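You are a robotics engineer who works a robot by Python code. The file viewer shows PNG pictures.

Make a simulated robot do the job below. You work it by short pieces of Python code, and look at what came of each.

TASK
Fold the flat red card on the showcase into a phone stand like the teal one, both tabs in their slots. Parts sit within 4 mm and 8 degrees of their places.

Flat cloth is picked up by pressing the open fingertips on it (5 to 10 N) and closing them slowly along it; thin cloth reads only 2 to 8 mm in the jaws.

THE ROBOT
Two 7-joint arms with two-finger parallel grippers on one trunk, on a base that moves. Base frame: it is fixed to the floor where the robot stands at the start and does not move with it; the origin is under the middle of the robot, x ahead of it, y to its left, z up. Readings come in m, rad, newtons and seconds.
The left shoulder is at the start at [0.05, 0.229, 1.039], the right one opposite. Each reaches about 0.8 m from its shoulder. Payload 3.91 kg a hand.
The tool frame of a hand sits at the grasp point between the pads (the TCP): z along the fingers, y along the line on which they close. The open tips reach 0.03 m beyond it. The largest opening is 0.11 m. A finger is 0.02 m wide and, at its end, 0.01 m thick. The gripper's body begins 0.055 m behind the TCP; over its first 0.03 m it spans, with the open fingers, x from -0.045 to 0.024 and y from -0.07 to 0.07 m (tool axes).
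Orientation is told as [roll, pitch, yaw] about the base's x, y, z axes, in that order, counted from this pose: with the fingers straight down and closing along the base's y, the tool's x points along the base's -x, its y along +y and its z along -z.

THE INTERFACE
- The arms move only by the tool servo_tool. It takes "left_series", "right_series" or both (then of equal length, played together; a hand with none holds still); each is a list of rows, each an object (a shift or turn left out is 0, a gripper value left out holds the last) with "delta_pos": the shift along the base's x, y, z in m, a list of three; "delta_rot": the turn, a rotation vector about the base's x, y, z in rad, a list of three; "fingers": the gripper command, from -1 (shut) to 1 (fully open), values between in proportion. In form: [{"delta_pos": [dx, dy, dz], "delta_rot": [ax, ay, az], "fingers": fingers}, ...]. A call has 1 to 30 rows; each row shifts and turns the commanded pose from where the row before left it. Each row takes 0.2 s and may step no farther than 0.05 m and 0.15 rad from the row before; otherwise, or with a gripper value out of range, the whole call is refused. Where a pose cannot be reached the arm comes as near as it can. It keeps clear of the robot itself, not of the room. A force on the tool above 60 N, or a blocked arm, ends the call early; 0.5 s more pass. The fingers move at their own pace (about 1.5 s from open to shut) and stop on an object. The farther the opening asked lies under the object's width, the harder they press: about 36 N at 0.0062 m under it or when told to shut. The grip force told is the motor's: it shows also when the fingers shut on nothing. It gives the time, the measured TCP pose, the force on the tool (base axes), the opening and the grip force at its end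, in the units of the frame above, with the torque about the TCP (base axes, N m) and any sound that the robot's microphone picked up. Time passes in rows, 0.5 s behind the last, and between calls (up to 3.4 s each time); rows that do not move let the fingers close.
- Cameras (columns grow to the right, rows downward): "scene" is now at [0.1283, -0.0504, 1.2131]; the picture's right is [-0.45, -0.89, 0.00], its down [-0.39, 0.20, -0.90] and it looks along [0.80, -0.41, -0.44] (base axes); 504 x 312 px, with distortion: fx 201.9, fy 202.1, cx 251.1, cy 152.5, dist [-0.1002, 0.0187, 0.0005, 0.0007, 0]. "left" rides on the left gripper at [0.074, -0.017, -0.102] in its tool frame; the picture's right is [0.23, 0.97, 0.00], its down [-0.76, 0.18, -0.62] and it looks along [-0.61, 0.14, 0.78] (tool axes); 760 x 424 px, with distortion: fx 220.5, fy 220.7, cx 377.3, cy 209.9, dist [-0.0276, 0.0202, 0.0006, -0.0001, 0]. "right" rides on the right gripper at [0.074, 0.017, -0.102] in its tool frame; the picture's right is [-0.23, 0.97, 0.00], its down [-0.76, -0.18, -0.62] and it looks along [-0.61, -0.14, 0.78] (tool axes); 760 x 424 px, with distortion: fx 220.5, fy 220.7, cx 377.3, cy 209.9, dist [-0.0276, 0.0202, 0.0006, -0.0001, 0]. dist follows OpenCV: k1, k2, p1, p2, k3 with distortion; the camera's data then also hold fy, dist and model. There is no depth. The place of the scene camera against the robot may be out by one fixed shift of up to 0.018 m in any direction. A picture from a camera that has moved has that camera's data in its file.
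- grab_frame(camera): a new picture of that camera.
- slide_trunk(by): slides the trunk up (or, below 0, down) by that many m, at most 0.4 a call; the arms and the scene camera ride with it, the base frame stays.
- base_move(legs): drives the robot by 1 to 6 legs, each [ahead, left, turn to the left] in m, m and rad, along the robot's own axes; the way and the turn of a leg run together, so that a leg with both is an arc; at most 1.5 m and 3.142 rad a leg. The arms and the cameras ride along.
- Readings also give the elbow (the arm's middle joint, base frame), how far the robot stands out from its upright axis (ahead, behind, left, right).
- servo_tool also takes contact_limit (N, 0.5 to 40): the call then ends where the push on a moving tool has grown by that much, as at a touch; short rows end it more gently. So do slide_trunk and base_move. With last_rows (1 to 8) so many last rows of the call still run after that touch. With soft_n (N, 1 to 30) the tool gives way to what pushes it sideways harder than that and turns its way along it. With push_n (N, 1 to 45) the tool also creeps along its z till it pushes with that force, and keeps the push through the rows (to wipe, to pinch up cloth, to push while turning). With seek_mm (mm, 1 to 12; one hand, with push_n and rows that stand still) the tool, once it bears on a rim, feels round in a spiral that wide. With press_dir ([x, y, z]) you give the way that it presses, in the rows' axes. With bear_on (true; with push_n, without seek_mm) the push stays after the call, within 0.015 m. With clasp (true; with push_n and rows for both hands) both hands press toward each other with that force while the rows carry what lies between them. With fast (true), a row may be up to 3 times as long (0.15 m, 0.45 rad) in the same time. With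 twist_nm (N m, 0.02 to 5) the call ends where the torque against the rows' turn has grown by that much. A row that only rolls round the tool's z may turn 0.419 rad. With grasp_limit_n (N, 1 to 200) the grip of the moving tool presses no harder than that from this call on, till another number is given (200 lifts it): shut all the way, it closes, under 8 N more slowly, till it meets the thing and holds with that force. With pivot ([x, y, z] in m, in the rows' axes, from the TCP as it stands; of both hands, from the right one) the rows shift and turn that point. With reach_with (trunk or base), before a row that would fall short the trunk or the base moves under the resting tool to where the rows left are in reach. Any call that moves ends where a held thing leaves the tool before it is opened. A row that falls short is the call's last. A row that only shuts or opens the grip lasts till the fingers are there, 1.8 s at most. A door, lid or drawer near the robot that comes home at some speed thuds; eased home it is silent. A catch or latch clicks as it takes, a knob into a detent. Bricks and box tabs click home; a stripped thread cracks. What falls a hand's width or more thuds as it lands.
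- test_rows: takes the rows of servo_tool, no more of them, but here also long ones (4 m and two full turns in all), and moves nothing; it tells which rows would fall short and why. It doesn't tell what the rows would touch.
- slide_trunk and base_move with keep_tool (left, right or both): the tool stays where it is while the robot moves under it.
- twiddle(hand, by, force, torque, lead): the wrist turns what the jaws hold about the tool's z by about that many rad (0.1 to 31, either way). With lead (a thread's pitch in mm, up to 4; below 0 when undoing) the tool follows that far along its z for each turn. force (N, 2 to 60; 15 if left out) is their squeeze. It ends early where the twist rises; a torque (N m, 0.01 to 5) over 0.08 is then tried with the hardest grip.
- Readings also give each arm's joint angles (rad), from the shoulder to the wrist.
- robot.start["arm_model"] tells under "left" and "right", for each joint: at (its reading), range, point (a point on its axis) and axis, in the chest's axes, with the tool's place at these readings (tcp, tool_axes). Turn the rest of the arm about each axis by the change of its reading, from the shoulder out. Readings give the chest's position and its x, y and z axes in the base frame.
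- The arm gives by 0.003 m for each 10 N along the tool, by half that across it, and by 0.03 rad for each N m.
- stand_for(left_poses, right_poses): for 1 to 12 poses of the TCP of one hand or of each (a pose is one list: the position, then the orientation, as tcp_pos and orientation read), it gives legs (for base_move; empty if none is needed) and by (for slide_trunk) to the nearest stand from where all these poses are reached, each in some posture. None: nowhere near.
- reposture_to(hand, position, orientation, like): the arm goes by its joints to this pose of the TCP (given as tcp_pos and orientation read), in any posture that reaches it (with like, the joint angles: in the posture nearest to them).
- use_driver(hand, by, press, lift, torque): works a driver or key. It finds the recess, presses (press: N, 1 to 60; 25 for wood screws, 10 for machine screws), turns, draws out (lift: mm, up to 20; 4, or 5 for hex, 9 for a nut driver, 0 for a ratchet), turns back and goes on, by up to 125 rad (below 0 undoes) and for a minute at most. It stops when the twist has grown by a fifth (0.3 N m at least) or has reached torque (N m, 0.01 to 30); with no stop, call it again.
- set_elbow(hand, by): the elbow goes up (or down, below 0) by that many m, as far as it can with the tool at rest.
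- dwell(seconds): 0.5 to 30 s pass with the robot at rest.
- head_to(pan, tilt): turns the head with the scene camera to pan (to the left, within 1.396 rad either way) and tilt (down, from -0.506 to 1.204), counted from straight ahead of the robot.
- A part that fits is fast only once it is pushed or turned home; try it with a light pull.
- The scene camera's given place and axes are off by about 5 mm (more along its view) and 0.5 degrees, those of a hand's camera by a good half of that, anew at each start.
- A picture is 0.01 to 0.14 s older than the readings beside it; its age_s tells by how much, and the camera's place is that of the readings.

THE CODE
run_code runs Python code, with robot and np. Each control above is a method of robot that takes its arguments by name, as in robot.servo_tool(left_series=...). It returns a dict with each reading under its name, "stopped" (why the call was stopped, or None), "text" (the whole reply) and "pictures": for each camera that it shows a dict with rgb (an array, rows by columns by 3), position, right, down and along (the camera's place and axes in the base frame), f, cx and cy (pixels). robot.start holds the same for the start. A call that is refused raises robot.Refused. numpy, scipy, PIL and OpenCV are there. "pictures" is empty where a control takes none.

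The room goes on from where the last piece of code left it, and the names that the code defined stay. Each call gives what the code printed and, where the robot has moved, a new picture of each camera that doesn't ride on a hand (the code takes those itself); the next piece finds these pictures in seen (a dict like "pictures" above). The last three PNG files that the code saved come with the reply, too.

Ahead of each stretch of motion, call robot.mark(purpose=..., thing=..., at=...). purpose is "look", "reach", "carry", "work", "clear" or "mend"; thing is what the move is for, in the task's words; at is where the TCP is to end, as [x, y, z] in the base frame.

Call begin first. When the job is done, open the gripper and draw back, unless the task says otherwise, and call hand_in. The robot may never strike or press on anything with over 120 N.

Request:
begin()

```text
The code runs in /workdir/runs/start0.
time: 0.0
left_tcp_pos: [0.3521, -0.0024, 1.1781]
left_orientation: [-0.001, 0.0, -0.001]
left_ft_force: [0.1, 0.1, 0.0]
left_torque: [0.0, -0.01, 0.0]
left_finger_gap: 0.1099
left_finger_force: 0.0
left_joint angles: [2.224, 0.157, -1.312, 1.337, -0.967, 2.011, -1.735]
left_elbow: [0.2941, 0.2576, 1.2293]
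right_tcp_pos: [0.3112, -0.277, 1.2409]
right_orientation: [0.0, -0.002, -0.001]
right_ft_force: [1.2, 0.3, 0.3]
right_torque: [-0.01, -0.03, -0.01]
right_finger_gap: 0.1101
right_finger_force: 0.0
right_joint angles: [-0.075, 2.468, 0.757, 1.501, -0.59, 2.011, -2.564]
right_elbow: [0.0825, -0.4126, 1.2888]
trunk travel left (down, up): [-0.259, 0.244]
robot x, y, heading: [-0.0013, -0.0019, -0.001]
stands out: [0.398, 0.295, 0.325, 0.486]
chest position: [-0.0011, 0.0011, 1.0387]
chest axes: [[1.0, 0.0, 0.0], [0.0, 1.0, 0.0], [0.0, 0.0, 1.0]]
head pan, tilt: [-0.471, 0.456]
at 0 s; pictures: scene
```

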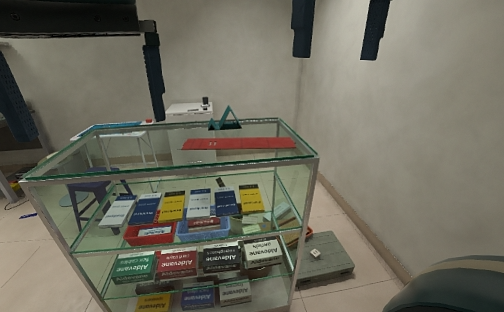

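```python
import numpy as np, cv2
from PIL import Image
print(robot.start.keys())
for k,v in robot.start.items():
    if k not in('pictures',): print(k, v)
def save(p,name,crop=None,s=1):
    im=Image.fromarray(p['rgb'])
    if crop: im=im.crop(crop)
    if s!=1: im=im.resize((int(im.width*s),int(im.height*s)),Image.BICUBIC)
    im.save(name)
P={}
for c in ['scene','left','right']:
    r=robot.grab_frame(camera=c)
    P[c]=r['pictures'][c]
    print({k:v for k,v in P[c].items() if k!='rgb'})
save(P['scene'],'a.png',(150,80,330,180),6)
save(P['left'],'b.png',None,2)
save(P['right'],'c.png',None,2)
```

```text
dict_keys(['stopped', 'text', 'time', 'left_tcp_pos', 'left_orientation', 'left_ft_force', 'left_torque', 'left_finger_gap', 'left_finger_force', 'left_joint angles', 'left_elbow', 'right_tcp_pos', 'right_orientation', 'right_ft_force', 'right_torque', 'right_finger_gap', 'right_finger_force', 'right_joint angles', 'right_elbow', 'trunk travel left (down, up)', 'robot x, y, heading', 'stands out', 'chest position', 'chest axes', 'head pan, tilt', 'pictures', 'arm_model'])
stopped None
text time: 0.0
left_tcp_pos: [0.3521, -0.0024, 1.1781]
left_orientation: [-0.001, 0.0, -0.001]
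left_ft_force: [0.1, 0.1, 0.0]
left_torque: [0.0, -0.01, 0.0]
left_finger_gap: 0.1099
left_finger_force: 0.0
left_joint angles: [2.224, 0.157, -1.312, 1.337, -0.967, 2.011, -1.735]
left_elbow: [0.2941, 0.2576, 1.2293]
right_tcp_pos: [0.3112, -0.277, 1.2409]
right_orientation: [0.0, -0.002, -0.001]
right_ft_force: [1.2, 0.3, 0.3]
right_torque: [-0.01, -0.03, -0.01]
right_finger_gap: 0.1101
right_finger_force: 0.0
right_joint angles: [-0.075, 2.468, 0.757, 1.501, -0.59, 2.011, -2.564]
right_elbow: [0.0825, -0.4126, 1.2888]
trunk travel left (down, up): [-0.259, 0.244]
robot x, y, heading: [-0.0013, -0.0019, -0.001]
stands out: [0.398, 0.295, 0.325, 0.486]
chest position: [-0.0011, 0.0011, 1.0387]
chest axes: [[1.0, 0.0, 0.0], [0.0, 1.0, 0.0], [0.0, 0.0, 1.0]]
head pan, tilt: [-0.471, 0.456]
time 0.0
left_tcp_pos [0.3521, -0.0024, 1.1781]
left_orientation [-0.001, 0.0, -0.001]
left_ft_force [0.1, 0.1, 0.0]
left_torque [0.0, -0.01, 0.0]
left_finger_gap 0.1099
left_finger_force 0.0
left_joint angles [2.224, 0.157, -1.312, 1.337, -0.967, 2.011, -1.735]
left_elbow [0.2941, 0.2576, 1.2293]
right_tcp_pos [0.3112, -0.277, 1.2409]
right_orientation [0.0, -0.002, -0.001]
right_ft_force [1.2, 0.3, 0.3]
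right_torque [-0.01, -0.03, -0.01]
right_finger_gap 0.1101
right_finger_force 0.0
right_joint angles [-0.075, 2.468, 0.757, 1.501, -0.59, 2.011, -2.564]
right_elbow [0.0825, -0.4126, 1.2888]
trunk travel left (down, up) [-0.259, 0.244]
robot x, y, heading [-0.0013, -0.0019, -0.001]
stands out [0.398, 0.295, 0.325, 0.486]
chest position [-0.0011, 0.0011, 1.0387]
chest axes [[1.0, 0.0, 0.0], [0.0, 1.0, 0.0], [0.0, 0.0, 1.0]]
head pan, tilt [-0.471, 0.456]
arm_model {'left': {'at': [2.22285, 0.15638, -1.31249, 1.3364, -0.96604, 2.00992, -1.73433], 'range': [[-1.15192, 2.96706], [-0.40143, 2.56563], [-2.56563, 2.56563], [0.03491, 2.51327], [-2.86234, 2.86234], [-2.00713, 2.00713], [-3.00197, 3.00197]], 'point': [[0.05, 0.1646, 0.0], [0.05, 0.229, 0.0], [0.123, 0.2435, 0.0557], [0.2927, 0.2582, 0.1917], [0.3223, 0.1799, 0.2428], [0.3525, -0.0022, 0.3296], [0.3526, -0.0022, 0.2746]], 'axis': [[0.0, -1.0, 0.0], [-0.6068, 0.0, 0.7949], [-0.7852, -0.1557, -0.5994], [0.6183, -0.2523, -0.7444], [-0.148, 0.8928, -0.4255], [0.9865, 0.1637, 0.0002], [-0.0003, 0.0003, 1.0]], 'slides': [False, False, False, False, False, False, False], 'tcp': [0.3526, -0.0023, 0.1396], 'tool_axes': [[-1.0, -0.0008, -0.0003], [-0.0008, 1.0, -0.0003], [0.0003, -0.0003, -1.0]]}, 'right': {'at': [-0.07575, 2.4679, 0.75782, 1.50151, -0.59079, 2.00992, -2.56424], 'range': [[-1.15192, 2.96706], [-0.40143, 2.56563], [-2.56563, 2.56563], [0.03491, 2.51327], [-2.86234, 2.86234], [-2.00713, 2.00713], [-3.00197, 3.00197]], 'point': [[0.05, -0.1646, 0.0], [0.05, -0.229, 0.0], [0.0555, -0.287, 0.0725], [0.0834, -0.4117, 0.249], [0.1564, -0.3776, 0.3049], [0.3113, -0.2771, 0.3918], [0.3113, -0.277, 0.3368]], 'axis': [[0.0, -1.0, 0.0], [-0.9971, 0.0, 0.0756], [0.0591, -0.6239, 0.7793], [-0.6511, 0.5677, 0.5038], [0.759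, 0.4926, 0.4257], [-0.5444, 0.8388, -0.0002], [0.0006, 0.0002, -1.0]], 'slides': [False, False, False, False, False, False, False], 'tcp': [0.3114, -0.277, 0.2018], 'tool_axes': [[-1.0, 0.0017, -0.0006], [0.0017, 1.0, 0.0002], [0.0006, 0.0002, -1.0]]}}
{'position': array([ 0.1283, -0.0504,  1.2131]), 'right': array([-0.4537, -0.8912,  0.    ]), 'down': array([-0.3925,  0.1998, -0.8978]), 'along': array([ 0.8001, -0.4073, -0.4405]), 'f': 201.9, 'cx': 251.1, 'cy': 152.5, 'fy': 202.1, 'dist': array([-0.1002,  0.0187,  0.0005,  0.0007,  0.    ]), 'model': 'radial', 'age_s': 0.041}
{'position': array([ 0.2808, -0.0188,  1.2802]), 'right': array([-0.228 ,  0.9737,  0.0012]), 'down': array([0.7623, 0.1777, 0.6223]), 'along': array([ 0.6057,  0.1428, -0.7828]), 'f': 220.5, 'cx': 377.3, 'cy': 209.9, 'fy': 220.7, 'dist': array([-0.0276,  0.0202,  0.0006, -0.0001,  0.    ]), 'model': 'radial', 'age_s': 0.04}
{'position': array([ 0.2383, -0.2605,  1.3427]), 'right': array([ 2.297e-01,  9.733e-01, -8.000e-04]), 'down': array([ 0.7616, -0.1793,  0.6227]), 'along': array([ 0.6059, -0.1437, -0.7824]), 'f': 220.5, 'cx': 377.3, 'cy': 209.9, 'fy': 220.7, 'dist': array([-0.0276,  0.0202,  0.0006, -0.0001,  0.    ]), 'model': 'radial', 'age_s': 0.045}
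at 0 s; pictures: a.png, b.png, c.png
```

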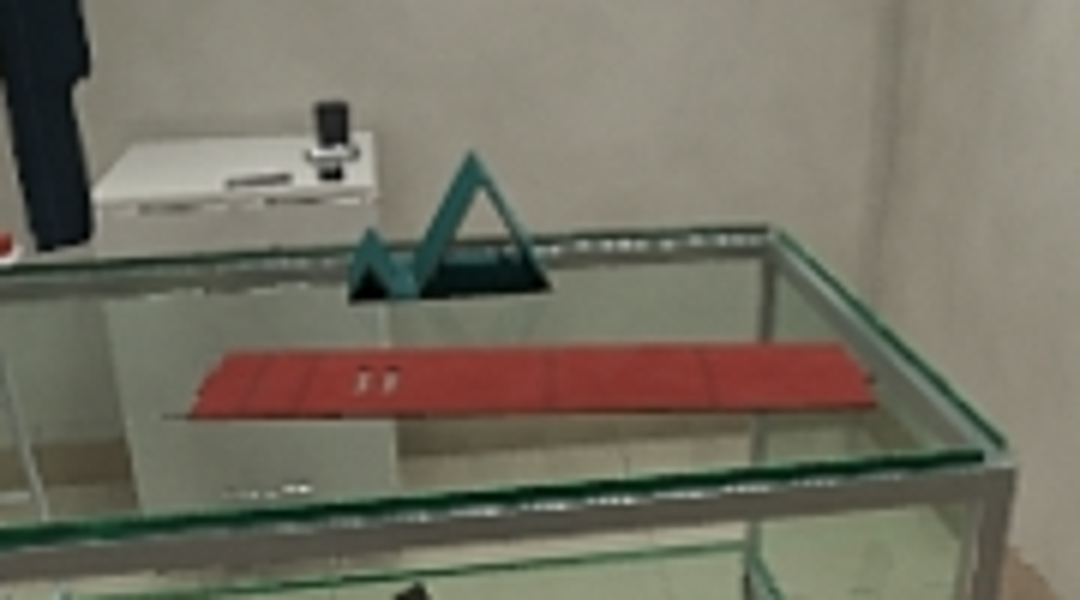

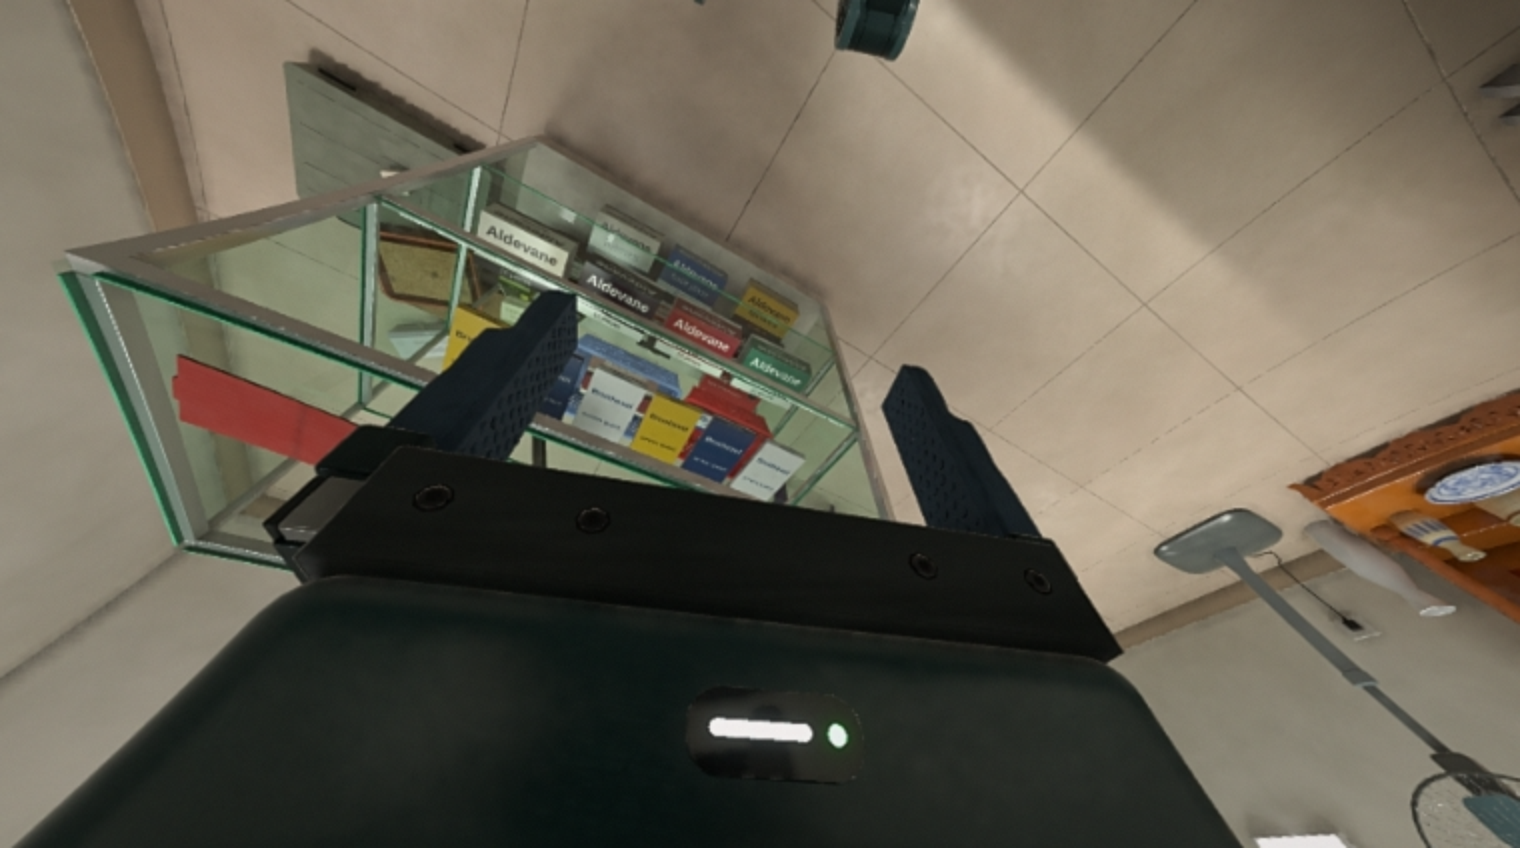

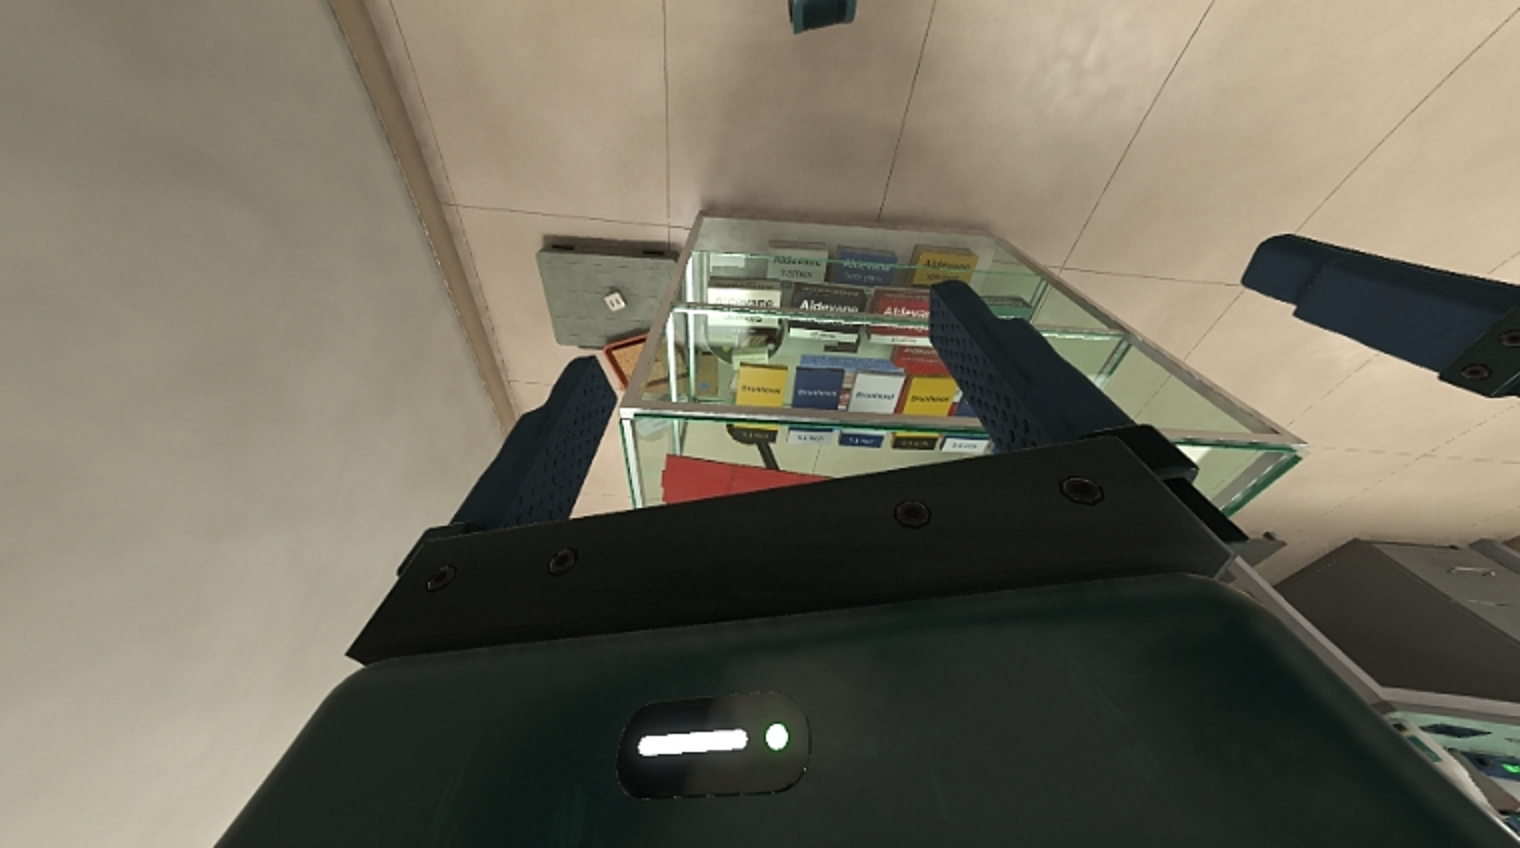

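```python
from scipy.spatial.transform import Rotation as Rot
np.set_printoptions(precision=4,suppress=True,linewidth=150)
def Kof(p): return np.array([[p['f'],0,p['cx']],[0,p.get('fy',p['f']),p['cy']],[0,0,1.]])
def Rof(p):
    M=np.array([p['right'],p['down'],p['along']]).T
    U,S,Vt=np.linalg.svd(M); return U@Vt
def ray(p,u,v):
    x=cv2.undistortPointsIter(np.array([[[u,v]]],float),Kof(p),np.array(p['dist'],float),None,None,(3,100,1e-9))[0,0]
    d=Rof(p)@np.array([x[0],x[1],1.]); return np.array(p['position'],float),d/np.linalg.norm(d)
def proj(p,X):
    X=np.atleast_2d(X).astype(float); Y=(X-p['position'])@Rof(p)
    return cv2.projectPoints(Y,np.zeros(3),np.zeros(3),Kof(p),np.array(p['dist'],float))[0][:,0]
def onz(p,u,v,z):
    o,d=ray(p,u,v); return o+d*(z-o[2])/d[2]
def tri(obs):
    A=np.zeros((3,3));b=np.zeros(3)
    for p,u,v in obs:
        o,d=ray(p,u,v);M=np.eye(3)-np.outer(d,d);A+=M;b+=M@o
    X=np.linalg.solve(A,b)
    return X,[proj(p,X)[0]-[u,v] for p,u,v in obs]
S,L,Rr=P['scene'],P['left'],P['right']
sc=lambda x,y:(150+x/6-.5,80+y/6-.5)
h=lambda x,y:(x/2-.5,y/2-.5)
print('corner',tri([(S,*sc(1003,447)),(L,*h(60,273)),(Rr,*h(621,417))]))
print('card corner',tri([(S,*sc(876,405)),(L,*h(179,354)),(Rr,*h(667,455))]))
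print('card far corner',tri([(S,*sc(838,343)),(L,*h(180,421))]))
print('left corner',tri([(S,21,179),(Rr,*h(1303,450))]))
print('back corner',tri([(S,*sc(770,226)),(L,*h(176,546))]))
```

```text
corner (array([ 0.5159, -0.4806,  0.9439]), [array([ 3.0891, -0.3067]), array([ 6.4401, -1.8667]), array([2.7429, 2.9988])])
card corner (array([ 0.5778, -0.4474,  0.9471]), [array([2.7335, 0.1599]), array([3.4095, 0.1374]), array([2.2275, 1.5163])])
card far corner (array([ 0.6422, -0.4624,  0.9617]), [array([ 1.0031, -1.1722]), array([ 5.1225, -0.7456])])
left corner (array([0.7468, 0.3082, 0.9434]), [array([1.4444, 0.7754]), array([2.2923, 0.7174])])
back corner (array([ 0.8335, -0.5444,  0.9718]), [array([ 0.9937, -1.3128]), array([ 5.6422, -1.7524])])
at 0 s; pictures: none, as the robot has not moved
```

```python
print('corner',tri([(L,*h(60,273)),(Rr,*h(621,417))]))
print('card corner',tri([(L,*h(179,354)),(Rr,*h(667,455))]))
print('floor corner',tri([(L,*h(538,135)),(Rr,*h(700,211))]))
from scipy.optimize import least_squares
obs=[[(0,*sc(1003,447)),(1,*h(60,273)),(2,*h(621,417))],[(0,*sc(876,405)),(1,*h(179,354)),(2,*h(667,455))],[(0,*sc(838,343)),(1,*h(180,421))],[(0,21,179),(2,*h(1303,450))],[(0,*sc(770,226)),(1,*h(176,546))]]
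def res(x):
    S2=dict(S);S2['position']=S['position']+x[:3]
    cams=[S2,L,Rr];r=[]
    for i,o in enumerate(obs):
        X=np.r_[x[4+2*i:6+2*i],x[3]]
        for c,u,v in o: r+=list(proj(cams[c],X)[0]-[u,v])
    return np.r_[r,x[:3]/0.012]
x0=np.r_[0,0,0,.945,.516,-.48,.578,-.447,.64,-.46,.747,.308,.83,-.54]
o=least_squares(res,x0);print(o.x,o.fun)
S2=dict(S);S2['position']=S['position']+o.x[:3];Z=o.x[3]
for n,q in dict(nl=(187,417),fl=(228,353),nr=(876,405),fr=(838,343),c1=(240,415),c2=(297,413),c3=(555,410),c4=(717,406),s1=(362,381),s2=(390,381),t0=(349,302),t1=(552,290),t2=(418,298),t3=(388,299)).items():
    print(n,onz(S2,*sc(*q),Z))
save(S,'a.png',None,3)
```

```text
corner (array([ 0.513 , -0.4842,  0.945 ]), [array([-0.2226, -4.4103]), array([0.6957, 2.6148])])
card corner (array([ 0.5768, -0.4524,  0.9454]), [array([ 0.2455, -1.5586]), array([0.238 , 1.0615])])
floor corner (array([ 0.4886, -0.4678,  0.1122]), [array([ 0.1118, -2.0917]), array([0.3572, 1.6991])])
[-0.0067 -0.0121  0.0013  0.9458  0.5154 -0.4844  0.5778 -0.4528  0.6641 -0.4937  0.741   0.2992  0.8907 -0.6033] [-0.387  -0.7568  0.349  -2.5503  0.9918  3.6557 -0.3042  0.504   0.0473 -0.9505  0.213   1.5107  0.1193 -0.2008  0.0581 -0.0439  0.0228  0.5067
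 -0.0314  0.2882  1.2991 -0.2546  0.4229  0.146  -0.5606 -1.0051  0.1069]
nl [ 0.7334 -0.1231  0.9458]
fl [ 0.8147 -0.1605  0.9458]
nr [ 0.5805 -0.4561  0.9458]
fr [ 0.6627 -0.4922  0.9458]
c1 [ 0.7228 -0.1491  0.9458]
c2 [ 0.7113 -0.1769  0.9458]
c3 [ 0.6524 -0.3003  0.9458]
c4 [ 0.6179 -0.3793  0.9458]
s1 [ 0.7368 -0.2201  0.9458]
s2 [ 0.7296 -0.2342  0.9458]
t0 [ 0.8681 -0.2501  0.9458]
t1 [ 0.8279 -0.3786  0.9458]
t2 [ 0.8543 -0.2931  0.9458]
t3 [ 0.8617 -0.2748  0.9458]
at 0 s; pictures: a.png
```

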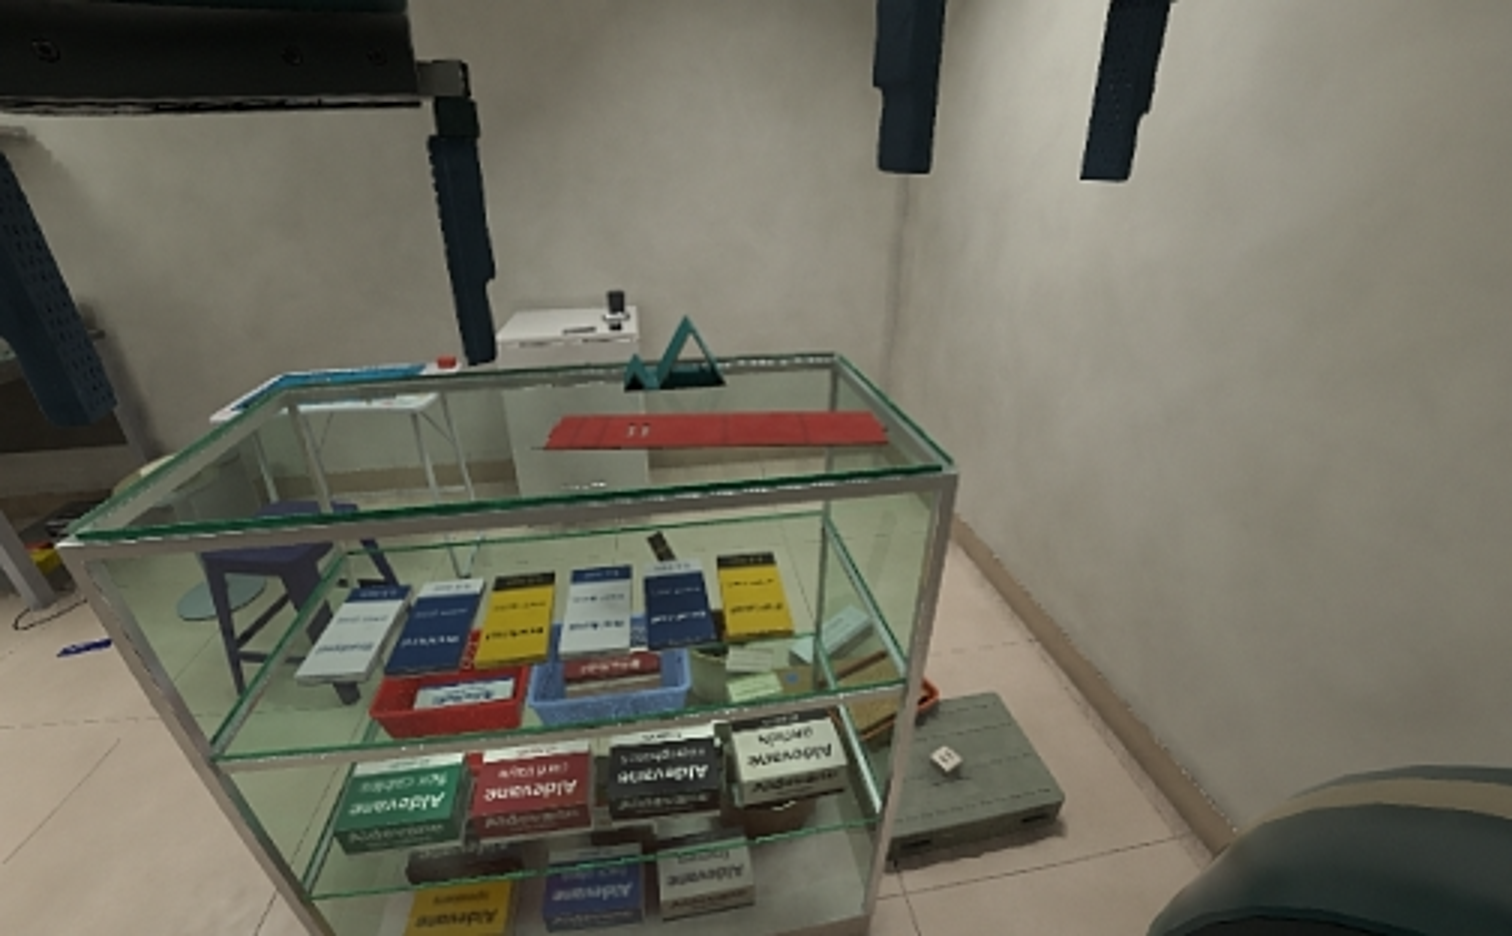

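```python
print('wheel',tri([(L,*h(893,60)),(Rr,*h(852,22))]))
print('wheel',tri([(L,*h(840,48)),(Rr,*h(795,33))]))
for q in [(365,0),(520,420)]: print('wall',onz(Rr,*h(*q),0))
for q in [(955/3,540/3),(1215/3,850/3)]: print('wall',onz(S2,*q,0))
print('pallet',onz(Rr,*h(545,237),0),onz(Rr,*h(680,243),0))
# average several frames for a cleaner view
def avg(cam,n=8):
    ps=[robot.grab_frame(camera=cam)['pictures'][cam] for _ in range(n)]
    p=dict(ps[-1]);p['rgb']=np.clip(np.mean([q['rgb'].astype(float) for q in ps],0)+.5,0,255).astype(np.uint8);return p
Sa=avg('scene',6)
save(Sa,'a.png',(170,95,260,160),14)
save(L,'b.png',(70,160,200,250),9)
```

```text
wheel (array([ 0.3642, -0.5524,  3.3333]), [array([ 2.9295, 13.7679]), array([ -9.2379, -11.3592])])
wheel (array([ 0.408 , -0.4415,  4.1237]), [array([0.9629, 9.3921]), array([-4.8513, -8.1035])])
wall [-0.0712 -1.0718  0.    ]
wall [ 1.0627 -1.403   0.    ]
wall [ 1.3984 -1.5268  0.    ]
wall [ 0.2791 -1.2008  0.    ]
pallet [ 0.4638 -0.9513  0.    ] [ 0.5731 -0.5704  0.    ]
at 0 s; pictures: a.png, b.png
```

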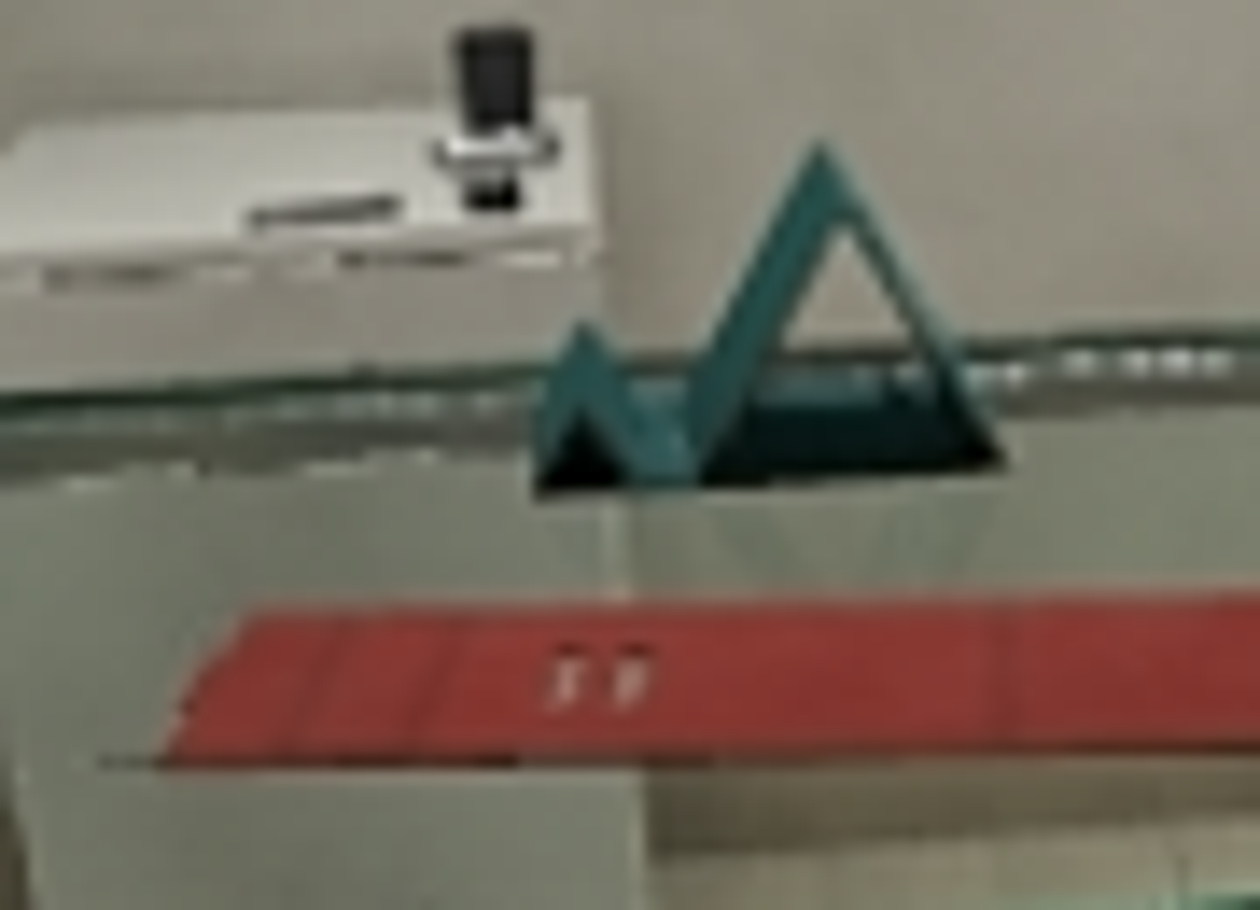

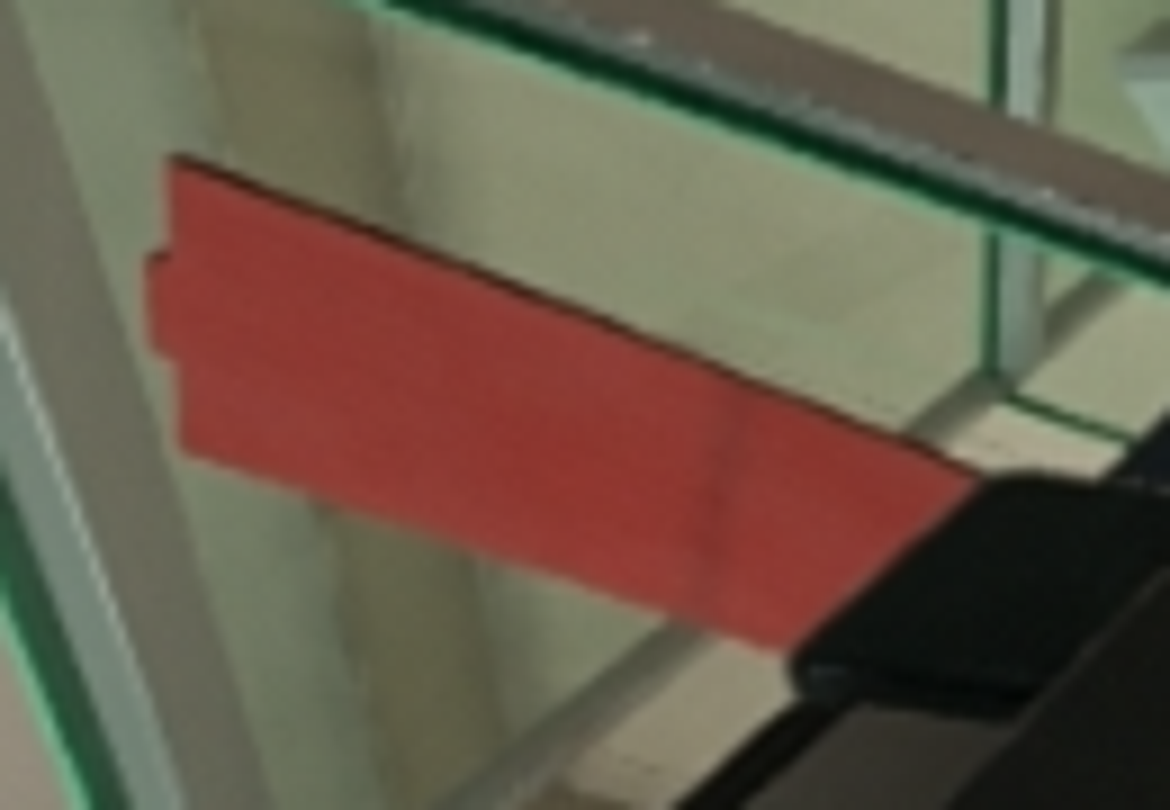

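```python
for z in (0.05,0.1):print(onz(L,*h(870,56),z),onz(Rr,*h(824,28),z))
AM=robot.start['arm_model']
def fk(hand,q):
    m=AM[hand];R=np.eye(3);t=np.zeros(3);pts=[];axs=[]
    for i in range(7):
        p=R@np.array(m['point'][i])+t;a=R@np.array(m['axis'][i]);a/=np.linalg.norm(a)
        pts.append(p);axs.append(a)
        Q=Rot.from_rotvec(a*(q[i]-m['at'][i])).as_matrix()
        R=Q@R;t=Q@(t-p)+p
    return R@np.array(m['tcp'])+t,R@np.array(m['tool_axes']).T,np.array(pts),np.array(axs)
def ik(hand,p,R,q0):
    rg=np.array(AM[hand]['range']);q=np.clip(np.array(q0,float),rg[:,0],rg[:,1]);mid=rg.mean(1);w=(rg[:,1]-rg[:,0])/2
    for it in range(150):
        t,Q,pts,axs=fk(hand,q)
        e=np.r_[p-t,0.3*Rot.from_matrix(R@Q.T).as_rotvec()]
        J=np.vstack([np.cross(axs,t-pts).T,0.3*axs.T])
        Ji=J.T@np.linalg.inv(J@J.T+1e-4*np.eye(6))
        dq=Ji@e+(np.eye(7)-Ji@J)@(-0.1*((q-mid)/w)**3)*(it<120)
        q=np.clip(q+dq*min(1,0.3/(np.abs(dq).max()+1e-9)),rg[:,0],rg[:,1])
    return q,np.linalg.norm(e),pts
R0=np.diag([-1.,1,-1])
def Rh(hand,psi):  # chest axes; psi: 90 upright, less = leaning outward
    s=1 if hand=='left' else -1
    return Rot.from_rotvec([s*np.radians(psi-90),0,0]).as_matrix()@Rot.from_rotvec([0,0,s*np.pi/2]).as_matrix()@R0
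for D in (0.48,):
  for H in (1.04,1.14,1.24):
    print('D',D,'H',H)
    for hand,lst in (('left',[(-.045,0,90),(-.03,.04,140),(-.03,.04,20),(.03,.01,130),(.01,.01,30)]),('right',[(.28,0,90),(.22,.1,140),(.22,.1,0),(.15,.07,130),(.15,.07,10),(.06,.012,85)])):
        q=np.array(AM[hand]['at'])
        for u,w,psi in lst:
            R=Rh(hand,psi);p=np.array([D,0.08-u,.945+w-H])-0.03*R[:,2]
            q,e,pts=ik(hand,p,R,q);print(hand,psi,q.round(2),round(e,4),'elbow',(pts[3]+[0,0,H]).round(2))
```

```text
[0.1948 0.217  0.05  ] [ 0.1968 -0.0967  0.05  ]
[0.1983 0.2074 0.1   ] [ 0.1984 -0.103   0.1   ]
D 0.48 H 1.04
left 90 [ 1.94  0.54 -1.69  1.57 -1.25  1.64 -0.55] 0.0 elbow [0.31 0.37 1.14]
left 140 [ 2.16 -0.11 -2.18  1.21 -1.22  2.01 -0.61] 0.0 elbow [0.31 0.18 1.2 ]
left 20 [ 1.23  0.96 -1.04  1.67 -0.73  1.1  -1.06] 0.0 elbow [0.23 0.47 0.99]
left 130 [ 2.03 -0.15 -2.    1.09 -1.27  2.   -0.53] 0.0 elbow [0.33 0.16 1.17]
left 30 [ 1.31  0.86 -1.14  1.7  -0.95  1.08 -0.89] 0.0 elbow [0.26 0.45 0.99]
right 90 [-0.79  2.57  0.84  1.62 -0.93  1.35 -0.84] 0.0004 elbow [ 0.25 -0.39  1.22]
right 140 [-0.98  2.57  1.18  1.41 -1.35  2.01 -0.5 ] 0.229 elbow [ 0.28 -0.38  1.19]
right 0 [-0.93  2.22  0.66  1.62  0.55  1.15 -1.98] 0.0 elbow [ 0.22 -0.47  1.15]
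right 130 [-1.08  2.57  1.33  1.37 -1.31  2.01 -0.36] 0.2637 elbow [ 0.29 -0.38  1.16]
right 10 [-0.97  2.34  0.76  1.69  0.46  0.91 -1.91] 0.0 elbow [ 0.24 -0.44  1.16]
right 85 [-1.15  2.57  1.46  1.46 -1.16  1.51 -0.37] 0.1793 elbow [ 0.3  -0.38  1.15]
D 0.48 H 1.14
left 90 [ 1.73  0.57 -1.71  1.65 -1.44  1.51 -0.5 ] 0.0 elbow [0.32 0.38 1.18]
left 140 [ 1.91 -0.08 -2.12  1.25 -1.39  1.97 -0.45] 0.0 elbow [0.34 0.19 1.23]
left 20 [ 0.98  0.93 -1.    1.64 -0.79  1.06 -1.25] 0.0 elbow [0.22 0.47 1.04]
left 130 [ 1.82 -0.15 -2.02  1.13 -1.4   1.9  -0.42] 0.0 elbow [0.35 0.16 1.21]
left 30 [ 1.08  0.85 -1.13  1.68 -1.02  1.   -1.05] 0.0 elbow [0.25 0.45 1.04]
right 90 [-0.95  2.57  0.77  1.7  -1.07  1.13 -0.77] 0.0002 elbow [ 0.28 -0.39  1.28]
right 140 [-1.15  2.57  1.2   1.5  -1.46  2.01 -0.35] 0.2133 elbow [ 0.3  -0.38  1.24]
right 0 [-1.15  2.28  0.61  1.57  0.61  1.19 -2.23] 0.0 elbow [ 0.25 -0.46  1.21]
right 130 [-1.15  2.57  1.3   1.48 -1.39  2.01 -0.24] 0.2585 elbow [ 0.3  -0.38  1.25]
right 10 [-1.15  2.41  0.66  1.65  0.59  0.92 -2.22] 0.0006 elbow [ 0.27 -0.43  1.22]
right 85 [-1.15  2.57  1.26  1.56 -1.21  1.25 -0.35] 0.1865 elbow [ 0.3  -0.38  1.24]
D 0.48 H 1.24
left 90 [ 1.51  0.56 -1.72  1.62 -1.63  1.39 -0.49] 0.0 elbow [0.32 0.38 1.22]
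left 140 [ 1.66 -0.1  -2.13  1.18 -1.56  1.91 -0.38] 0.0 elbow [0.36 0.18 1.26]
left 20 [ 0.78  0.84 -0.97  1.5  -0.85  1.06 -1.46] 0.0 elbow [0.21 0.45 1.09]
left 130 [ 1.57 -0.17 -2.02  1.04 -1.59  1.83 -0.39] 0.0 elbow [0.35 0.16 1.23]
left 30 [ 0.87  0.77 -1.11  1.54 -1.07  0.96 -1.26] 0.0 elbow [0.24 0.43 1.1 ]
right 90 [-1.15  2.57  0.75  1.68 -1.24  0.96 -0.69] 0.0165 elbow [ 0.3  -0.39  1.34]
right 140 [-1.15  2.57  1.11  1.56 -1.5   1.96 -0.23] 0.2381 elbow [ 0.3  -0.38  1.34]
right 0 [-1.15  2.57  0.22  1.43  1.    1.45 -2.62] 0.0759 elbow [ 0.3  -0.39  1.33]
right 130 [-1.15  2.57  1.14  1.53 -1.42  1.8  -0.16] 0.2852 elbow [ 0.3  -0.38  1.34]
right 10 [-1.15  2.57  0.39  1.54  0.93  1.1  -2.6 ] 0.0904 elbow [ 0.3  -0.39  1.33]
right 85 [-1.15  2.57  1.07  1.6  -1.28  1.01 -0.31] 0.2274 elbow [ 0.3  -0.38  1.34]
at 0 s; pictures: none, as the robot has not moved
```

```python
robot.mark(purpose='reach',thing='red card',at=[0.60,-0.24,1.178])
r=robot.base_move(legs=[[0.299,-0.026,-0.431]]);print(r['stopped'])
r=robot.head_to(pan=0.0,tilt=0.6);print(r['text'])
S1=avg('scene',6);L1=avg('left',4);R1=avg('right',4)
save(S1,'a.png',(140,70,370,210),6)
save(L1,'b.png',None,2);save(R1,'c.png',None,2)
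```

```text
None
time: 3.7
left_tcp_pos: [0.6098, -0.2451, 1.1774]
left_orientation: [0.0, -0.001, -0.441]
left_ft_force: [0.6, -0.3, -0.8]
left_torque: [-0.03, 0.01, 0.0]
left_finger_gap: 0.1099
left_finger_force: 0.1
left_joint angles: [2.224, 0.157, -1.312, 1.337, -0.967, 2.011, -1.735]
left_elbow: [0.6676, 0.0166, 1.2294]
right_tcp_pos: [0.4544, -0.4746, 1.2396]
right_orientation: [0.0, 0.0, -0.444]
right_ft_force: [0.6, 0.1, 0.2]
right_torque: [-0.02, 0.06, 0.04]
right_finger_gap: 0.1101
right_finger_force: 0.0
right_joint angles: [-0.075, 2.468, 0.757, 1.501, -0.59, 2.011, -2.564]
right_elbow: [0.195, -0.5009, 1.287]
trunk travel left (down, up): [-0.258, 0.245]
robot x, y, heading: [0.2917, -0.0912, -0.44]
stands out: [0.398, 0.295, 0.325, 0.486]
chest position: [0.2921, -0.0921, 1.039]
chest axes: [[0.9035, -0.4285, 0.0], [0.4285, 0.9035, 0.0], [0.0, 0.0, 1.0]]
head pan, tilt: [0.0, 0.599]
at 4 s; pictures: scene, a.png, b.png, c.png
```

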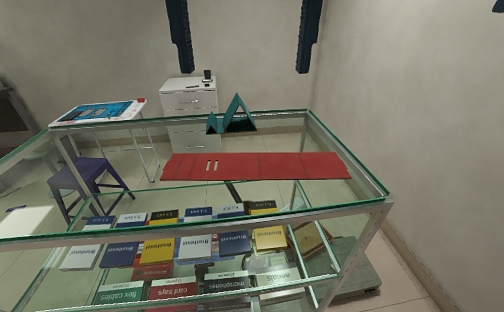

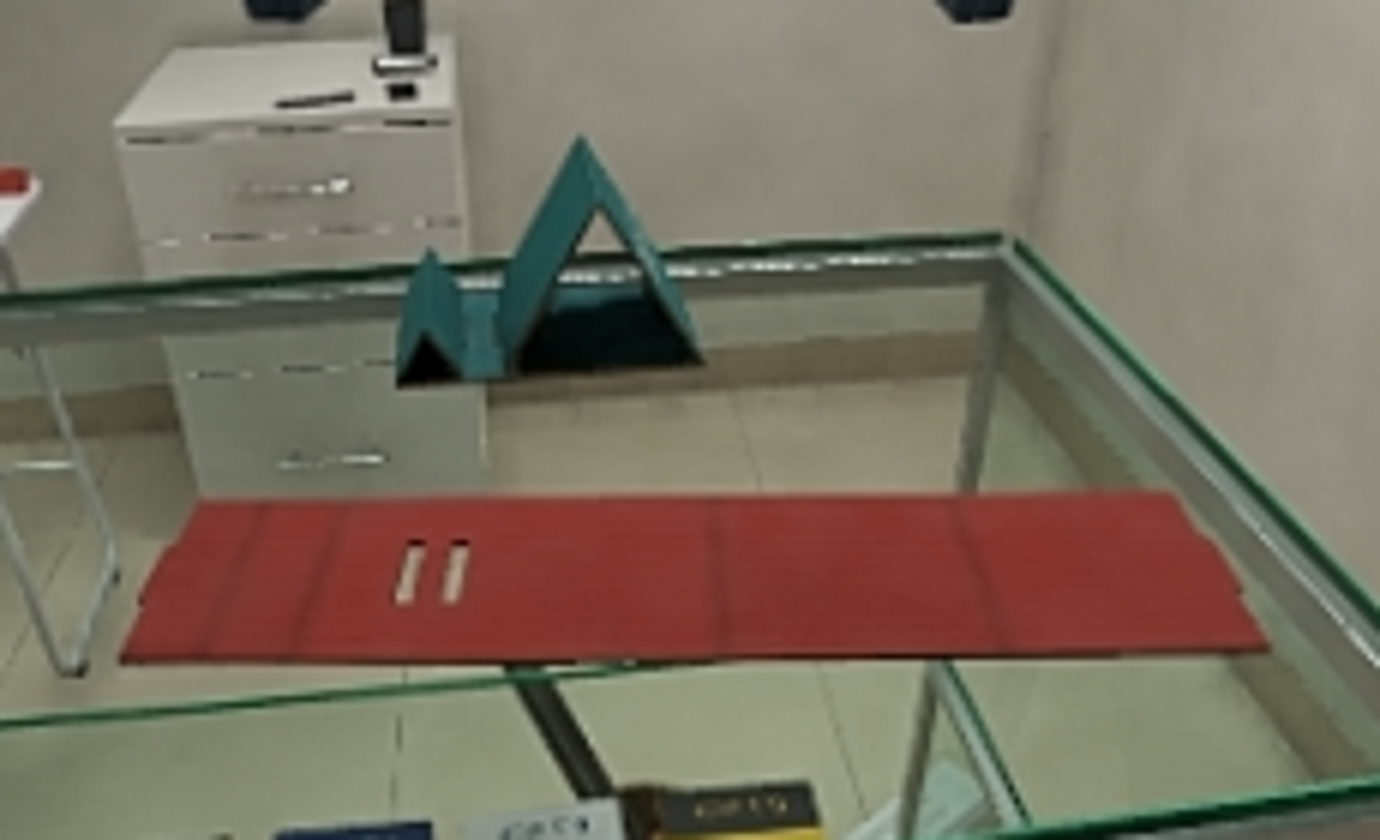

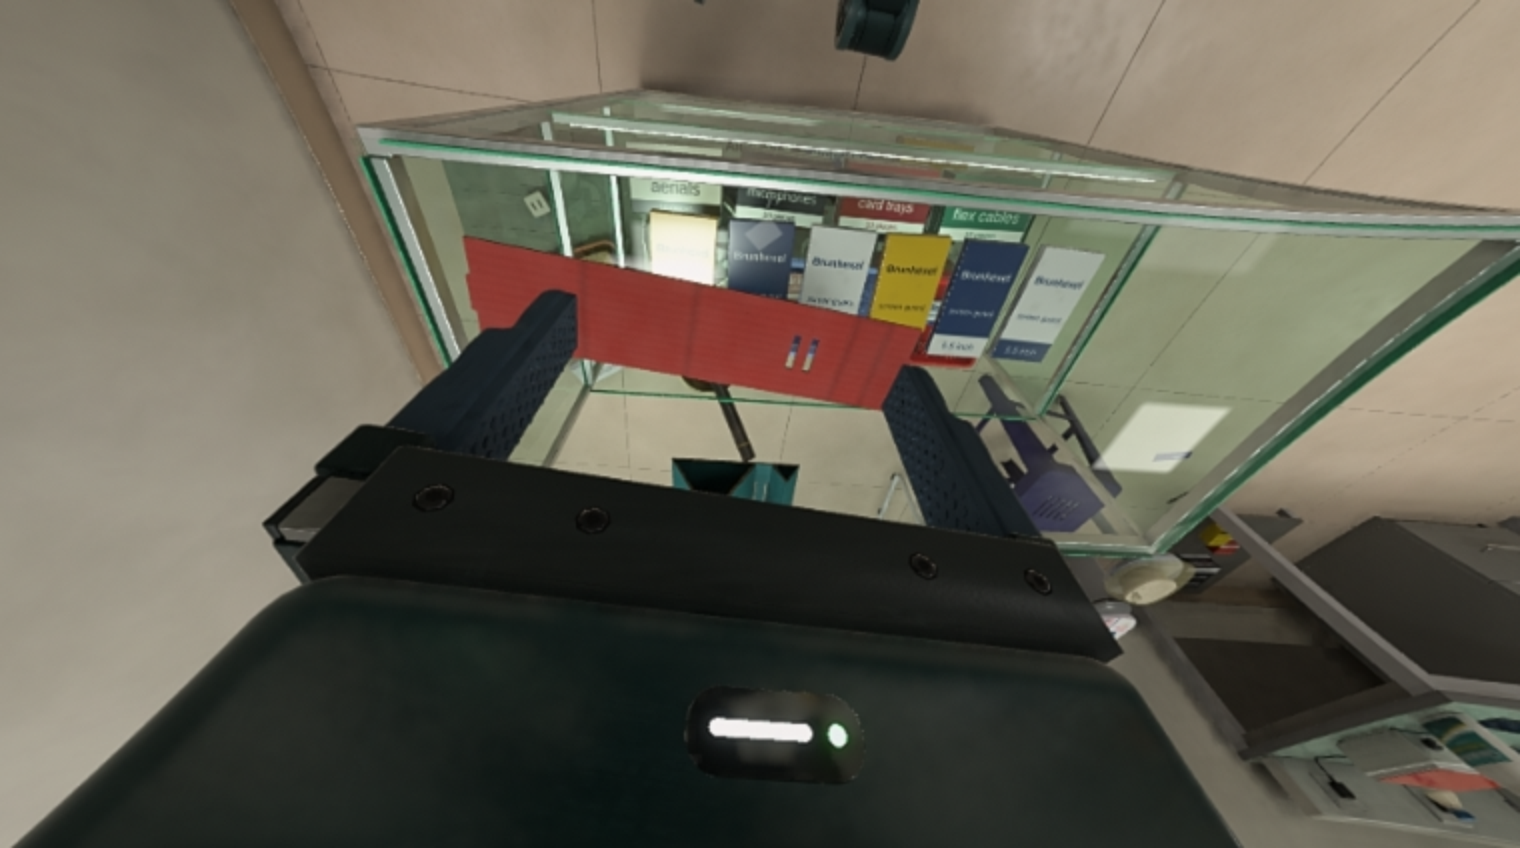

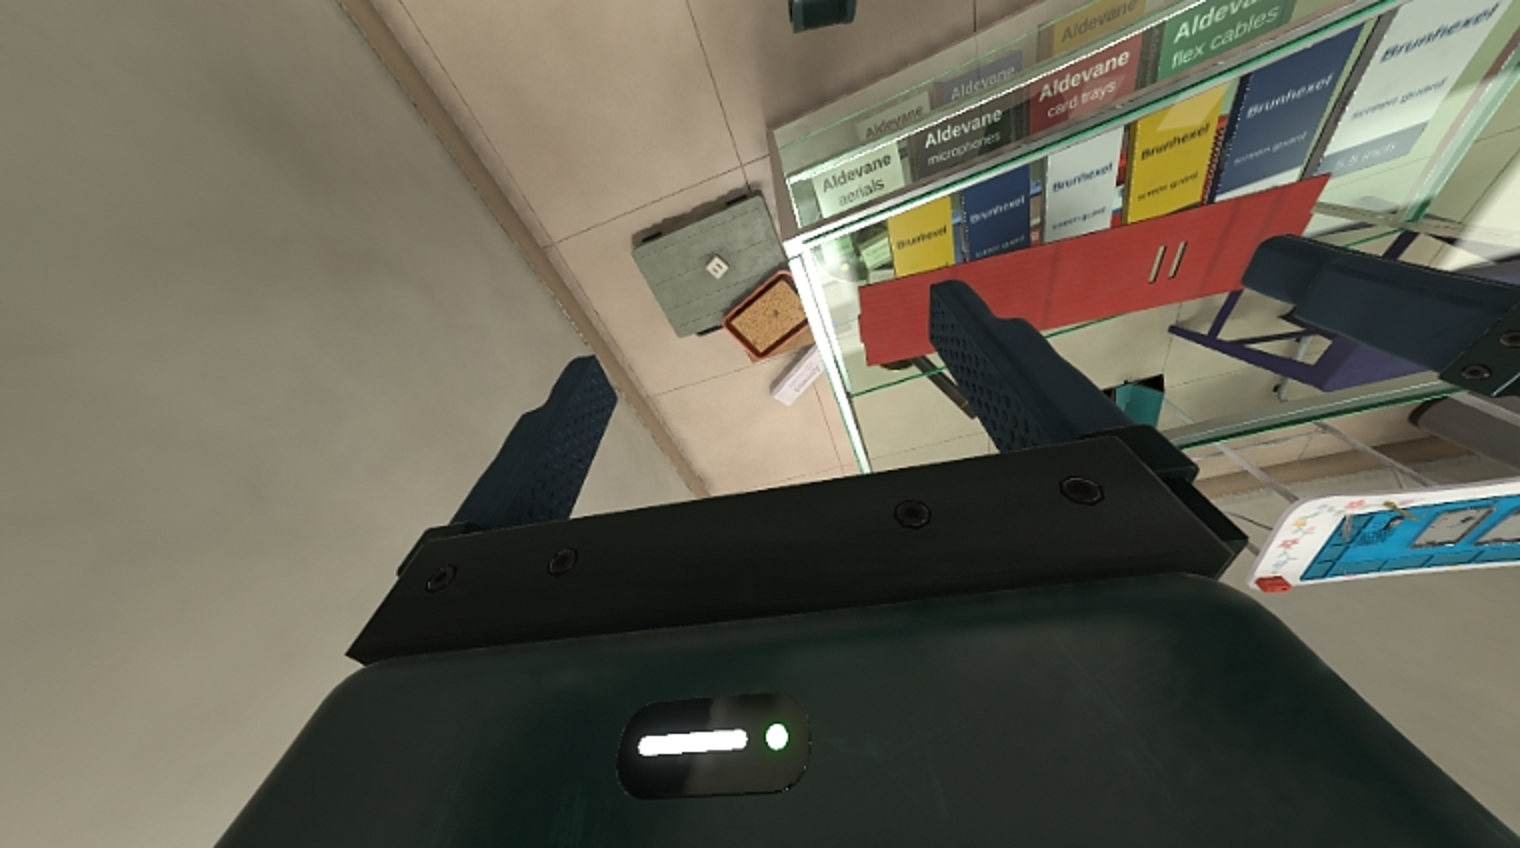

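```python
sc1=lambda x,y:(140+x/6-.5,70+y/6-.5)
pts={'nr':[sc1(1269,648),h(464,237),h(860,287)],'nl':[sc1(121,658),h(921,328),h(1332,173)],'s1':[sc1(411,572),h(793,352),h(1157,265)],'s2':[sc1(457,572),h(810,355),h(1178,260)]}
for k,v in pts.items():
    print(k,tri([(L1,*v[1]),(R1,*v[2])]),tri([(S1,*v[0]),(L1,*v[1]),(R1,*v[2])])[0])
print(tri([(L1,*h(464,237)),(R1,*h(860,287)),(L,*h(179,355)),(Rr,*h(667,456))]))
O=np.array([0.752,-0.196,0.945]);HD=-0.435
def axes(hd): return np.array([[np.sin(hd),-np.cos(hd),0],[np.cos(hd),np.sin(hd),0],[0,0,1]]).T  # u (right), a (ahead), w
def W(c): return O+np.asarray(c)@axes(HD).T
def C(X): return (np.asarray(X)-O)@axes(HD)
def ortho(p,w=0.003,ur=(-.09,.34),ar=(-.07,.07),s=3.5,grid=True):
    us=np.arange(ur[0],ur[1],1e-3/s);as_=np.arange(ar[1],ar[0],-1e-3/s)
    U,A=np.meshgrid(us,as_);q=proj(p,W(np.c_[U.ravel(),A.ravel(),np.full(U.size,w)])).astype(np.float32)
    im=cv2.remap(p['rgb'],q[:,0].reshape(U.shape),q[:,1].reshape(U.shape),cv2.INTER_CUBIC)
    if grid:
        for u in range(int(np.ceil(ur[0]*100)),int(ur[1]*100)+1):
            for a in range(int(np.ceil(ar[0]*100)),int(ar[1]*100)+1):
                cv2.circle(im,(int(round((u/100-ur[0])*1e3*s)),int(round((ar[1]-a/100)*1e3*s))),2 if (u%5==0 and a%5==0) else 0,(255,255,0) if (u or a) else (0,255,255),-1)
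    return im
Image.fromarray(np.vstack([ortho(p) for p in (S1,L1,R1)])).save('a.png')
save(S1,'b.png',(200,85,265,140),18)
```

```text
nr (array([ 0.5798, -0.4511,  0.9545]), [array([ 0.1401, -1.8717]), array([0.1775, 1.4331])]) [ 0.5852 -0.4509  0.9462]
nl (array([ 0.7144, -0.1363,  0.9697]), [array([ 0.4056, -1.0686]), array([-0.3963,  1.3222])]) [ 0.7288 -0.1224  0.9517]
s1 (array([ 0.7196, -0.2372,  0.9612]), [array([ 0.2067, -0.8957]), array([0.0213, 0.883 ])]) [ 0.7376 -0.2245  0.9425]
s2 (array([ 0.7239, -0.2239,  0.9636]), [array([ 0.217 , -0.9115]), array([0.0101, 0.9134])]) [ 0.7283 -0.2218  0.9562]
(array([ 0.5803, -0.4536,  0.9461]), [array([ 1.8029, -2.7954]), array([-1.6943,  0.6918]), array([ 0.1841, -0.1967]), array([0.2537, 1.864 ])])
at 4 s; pictures: a.png, b.png
```

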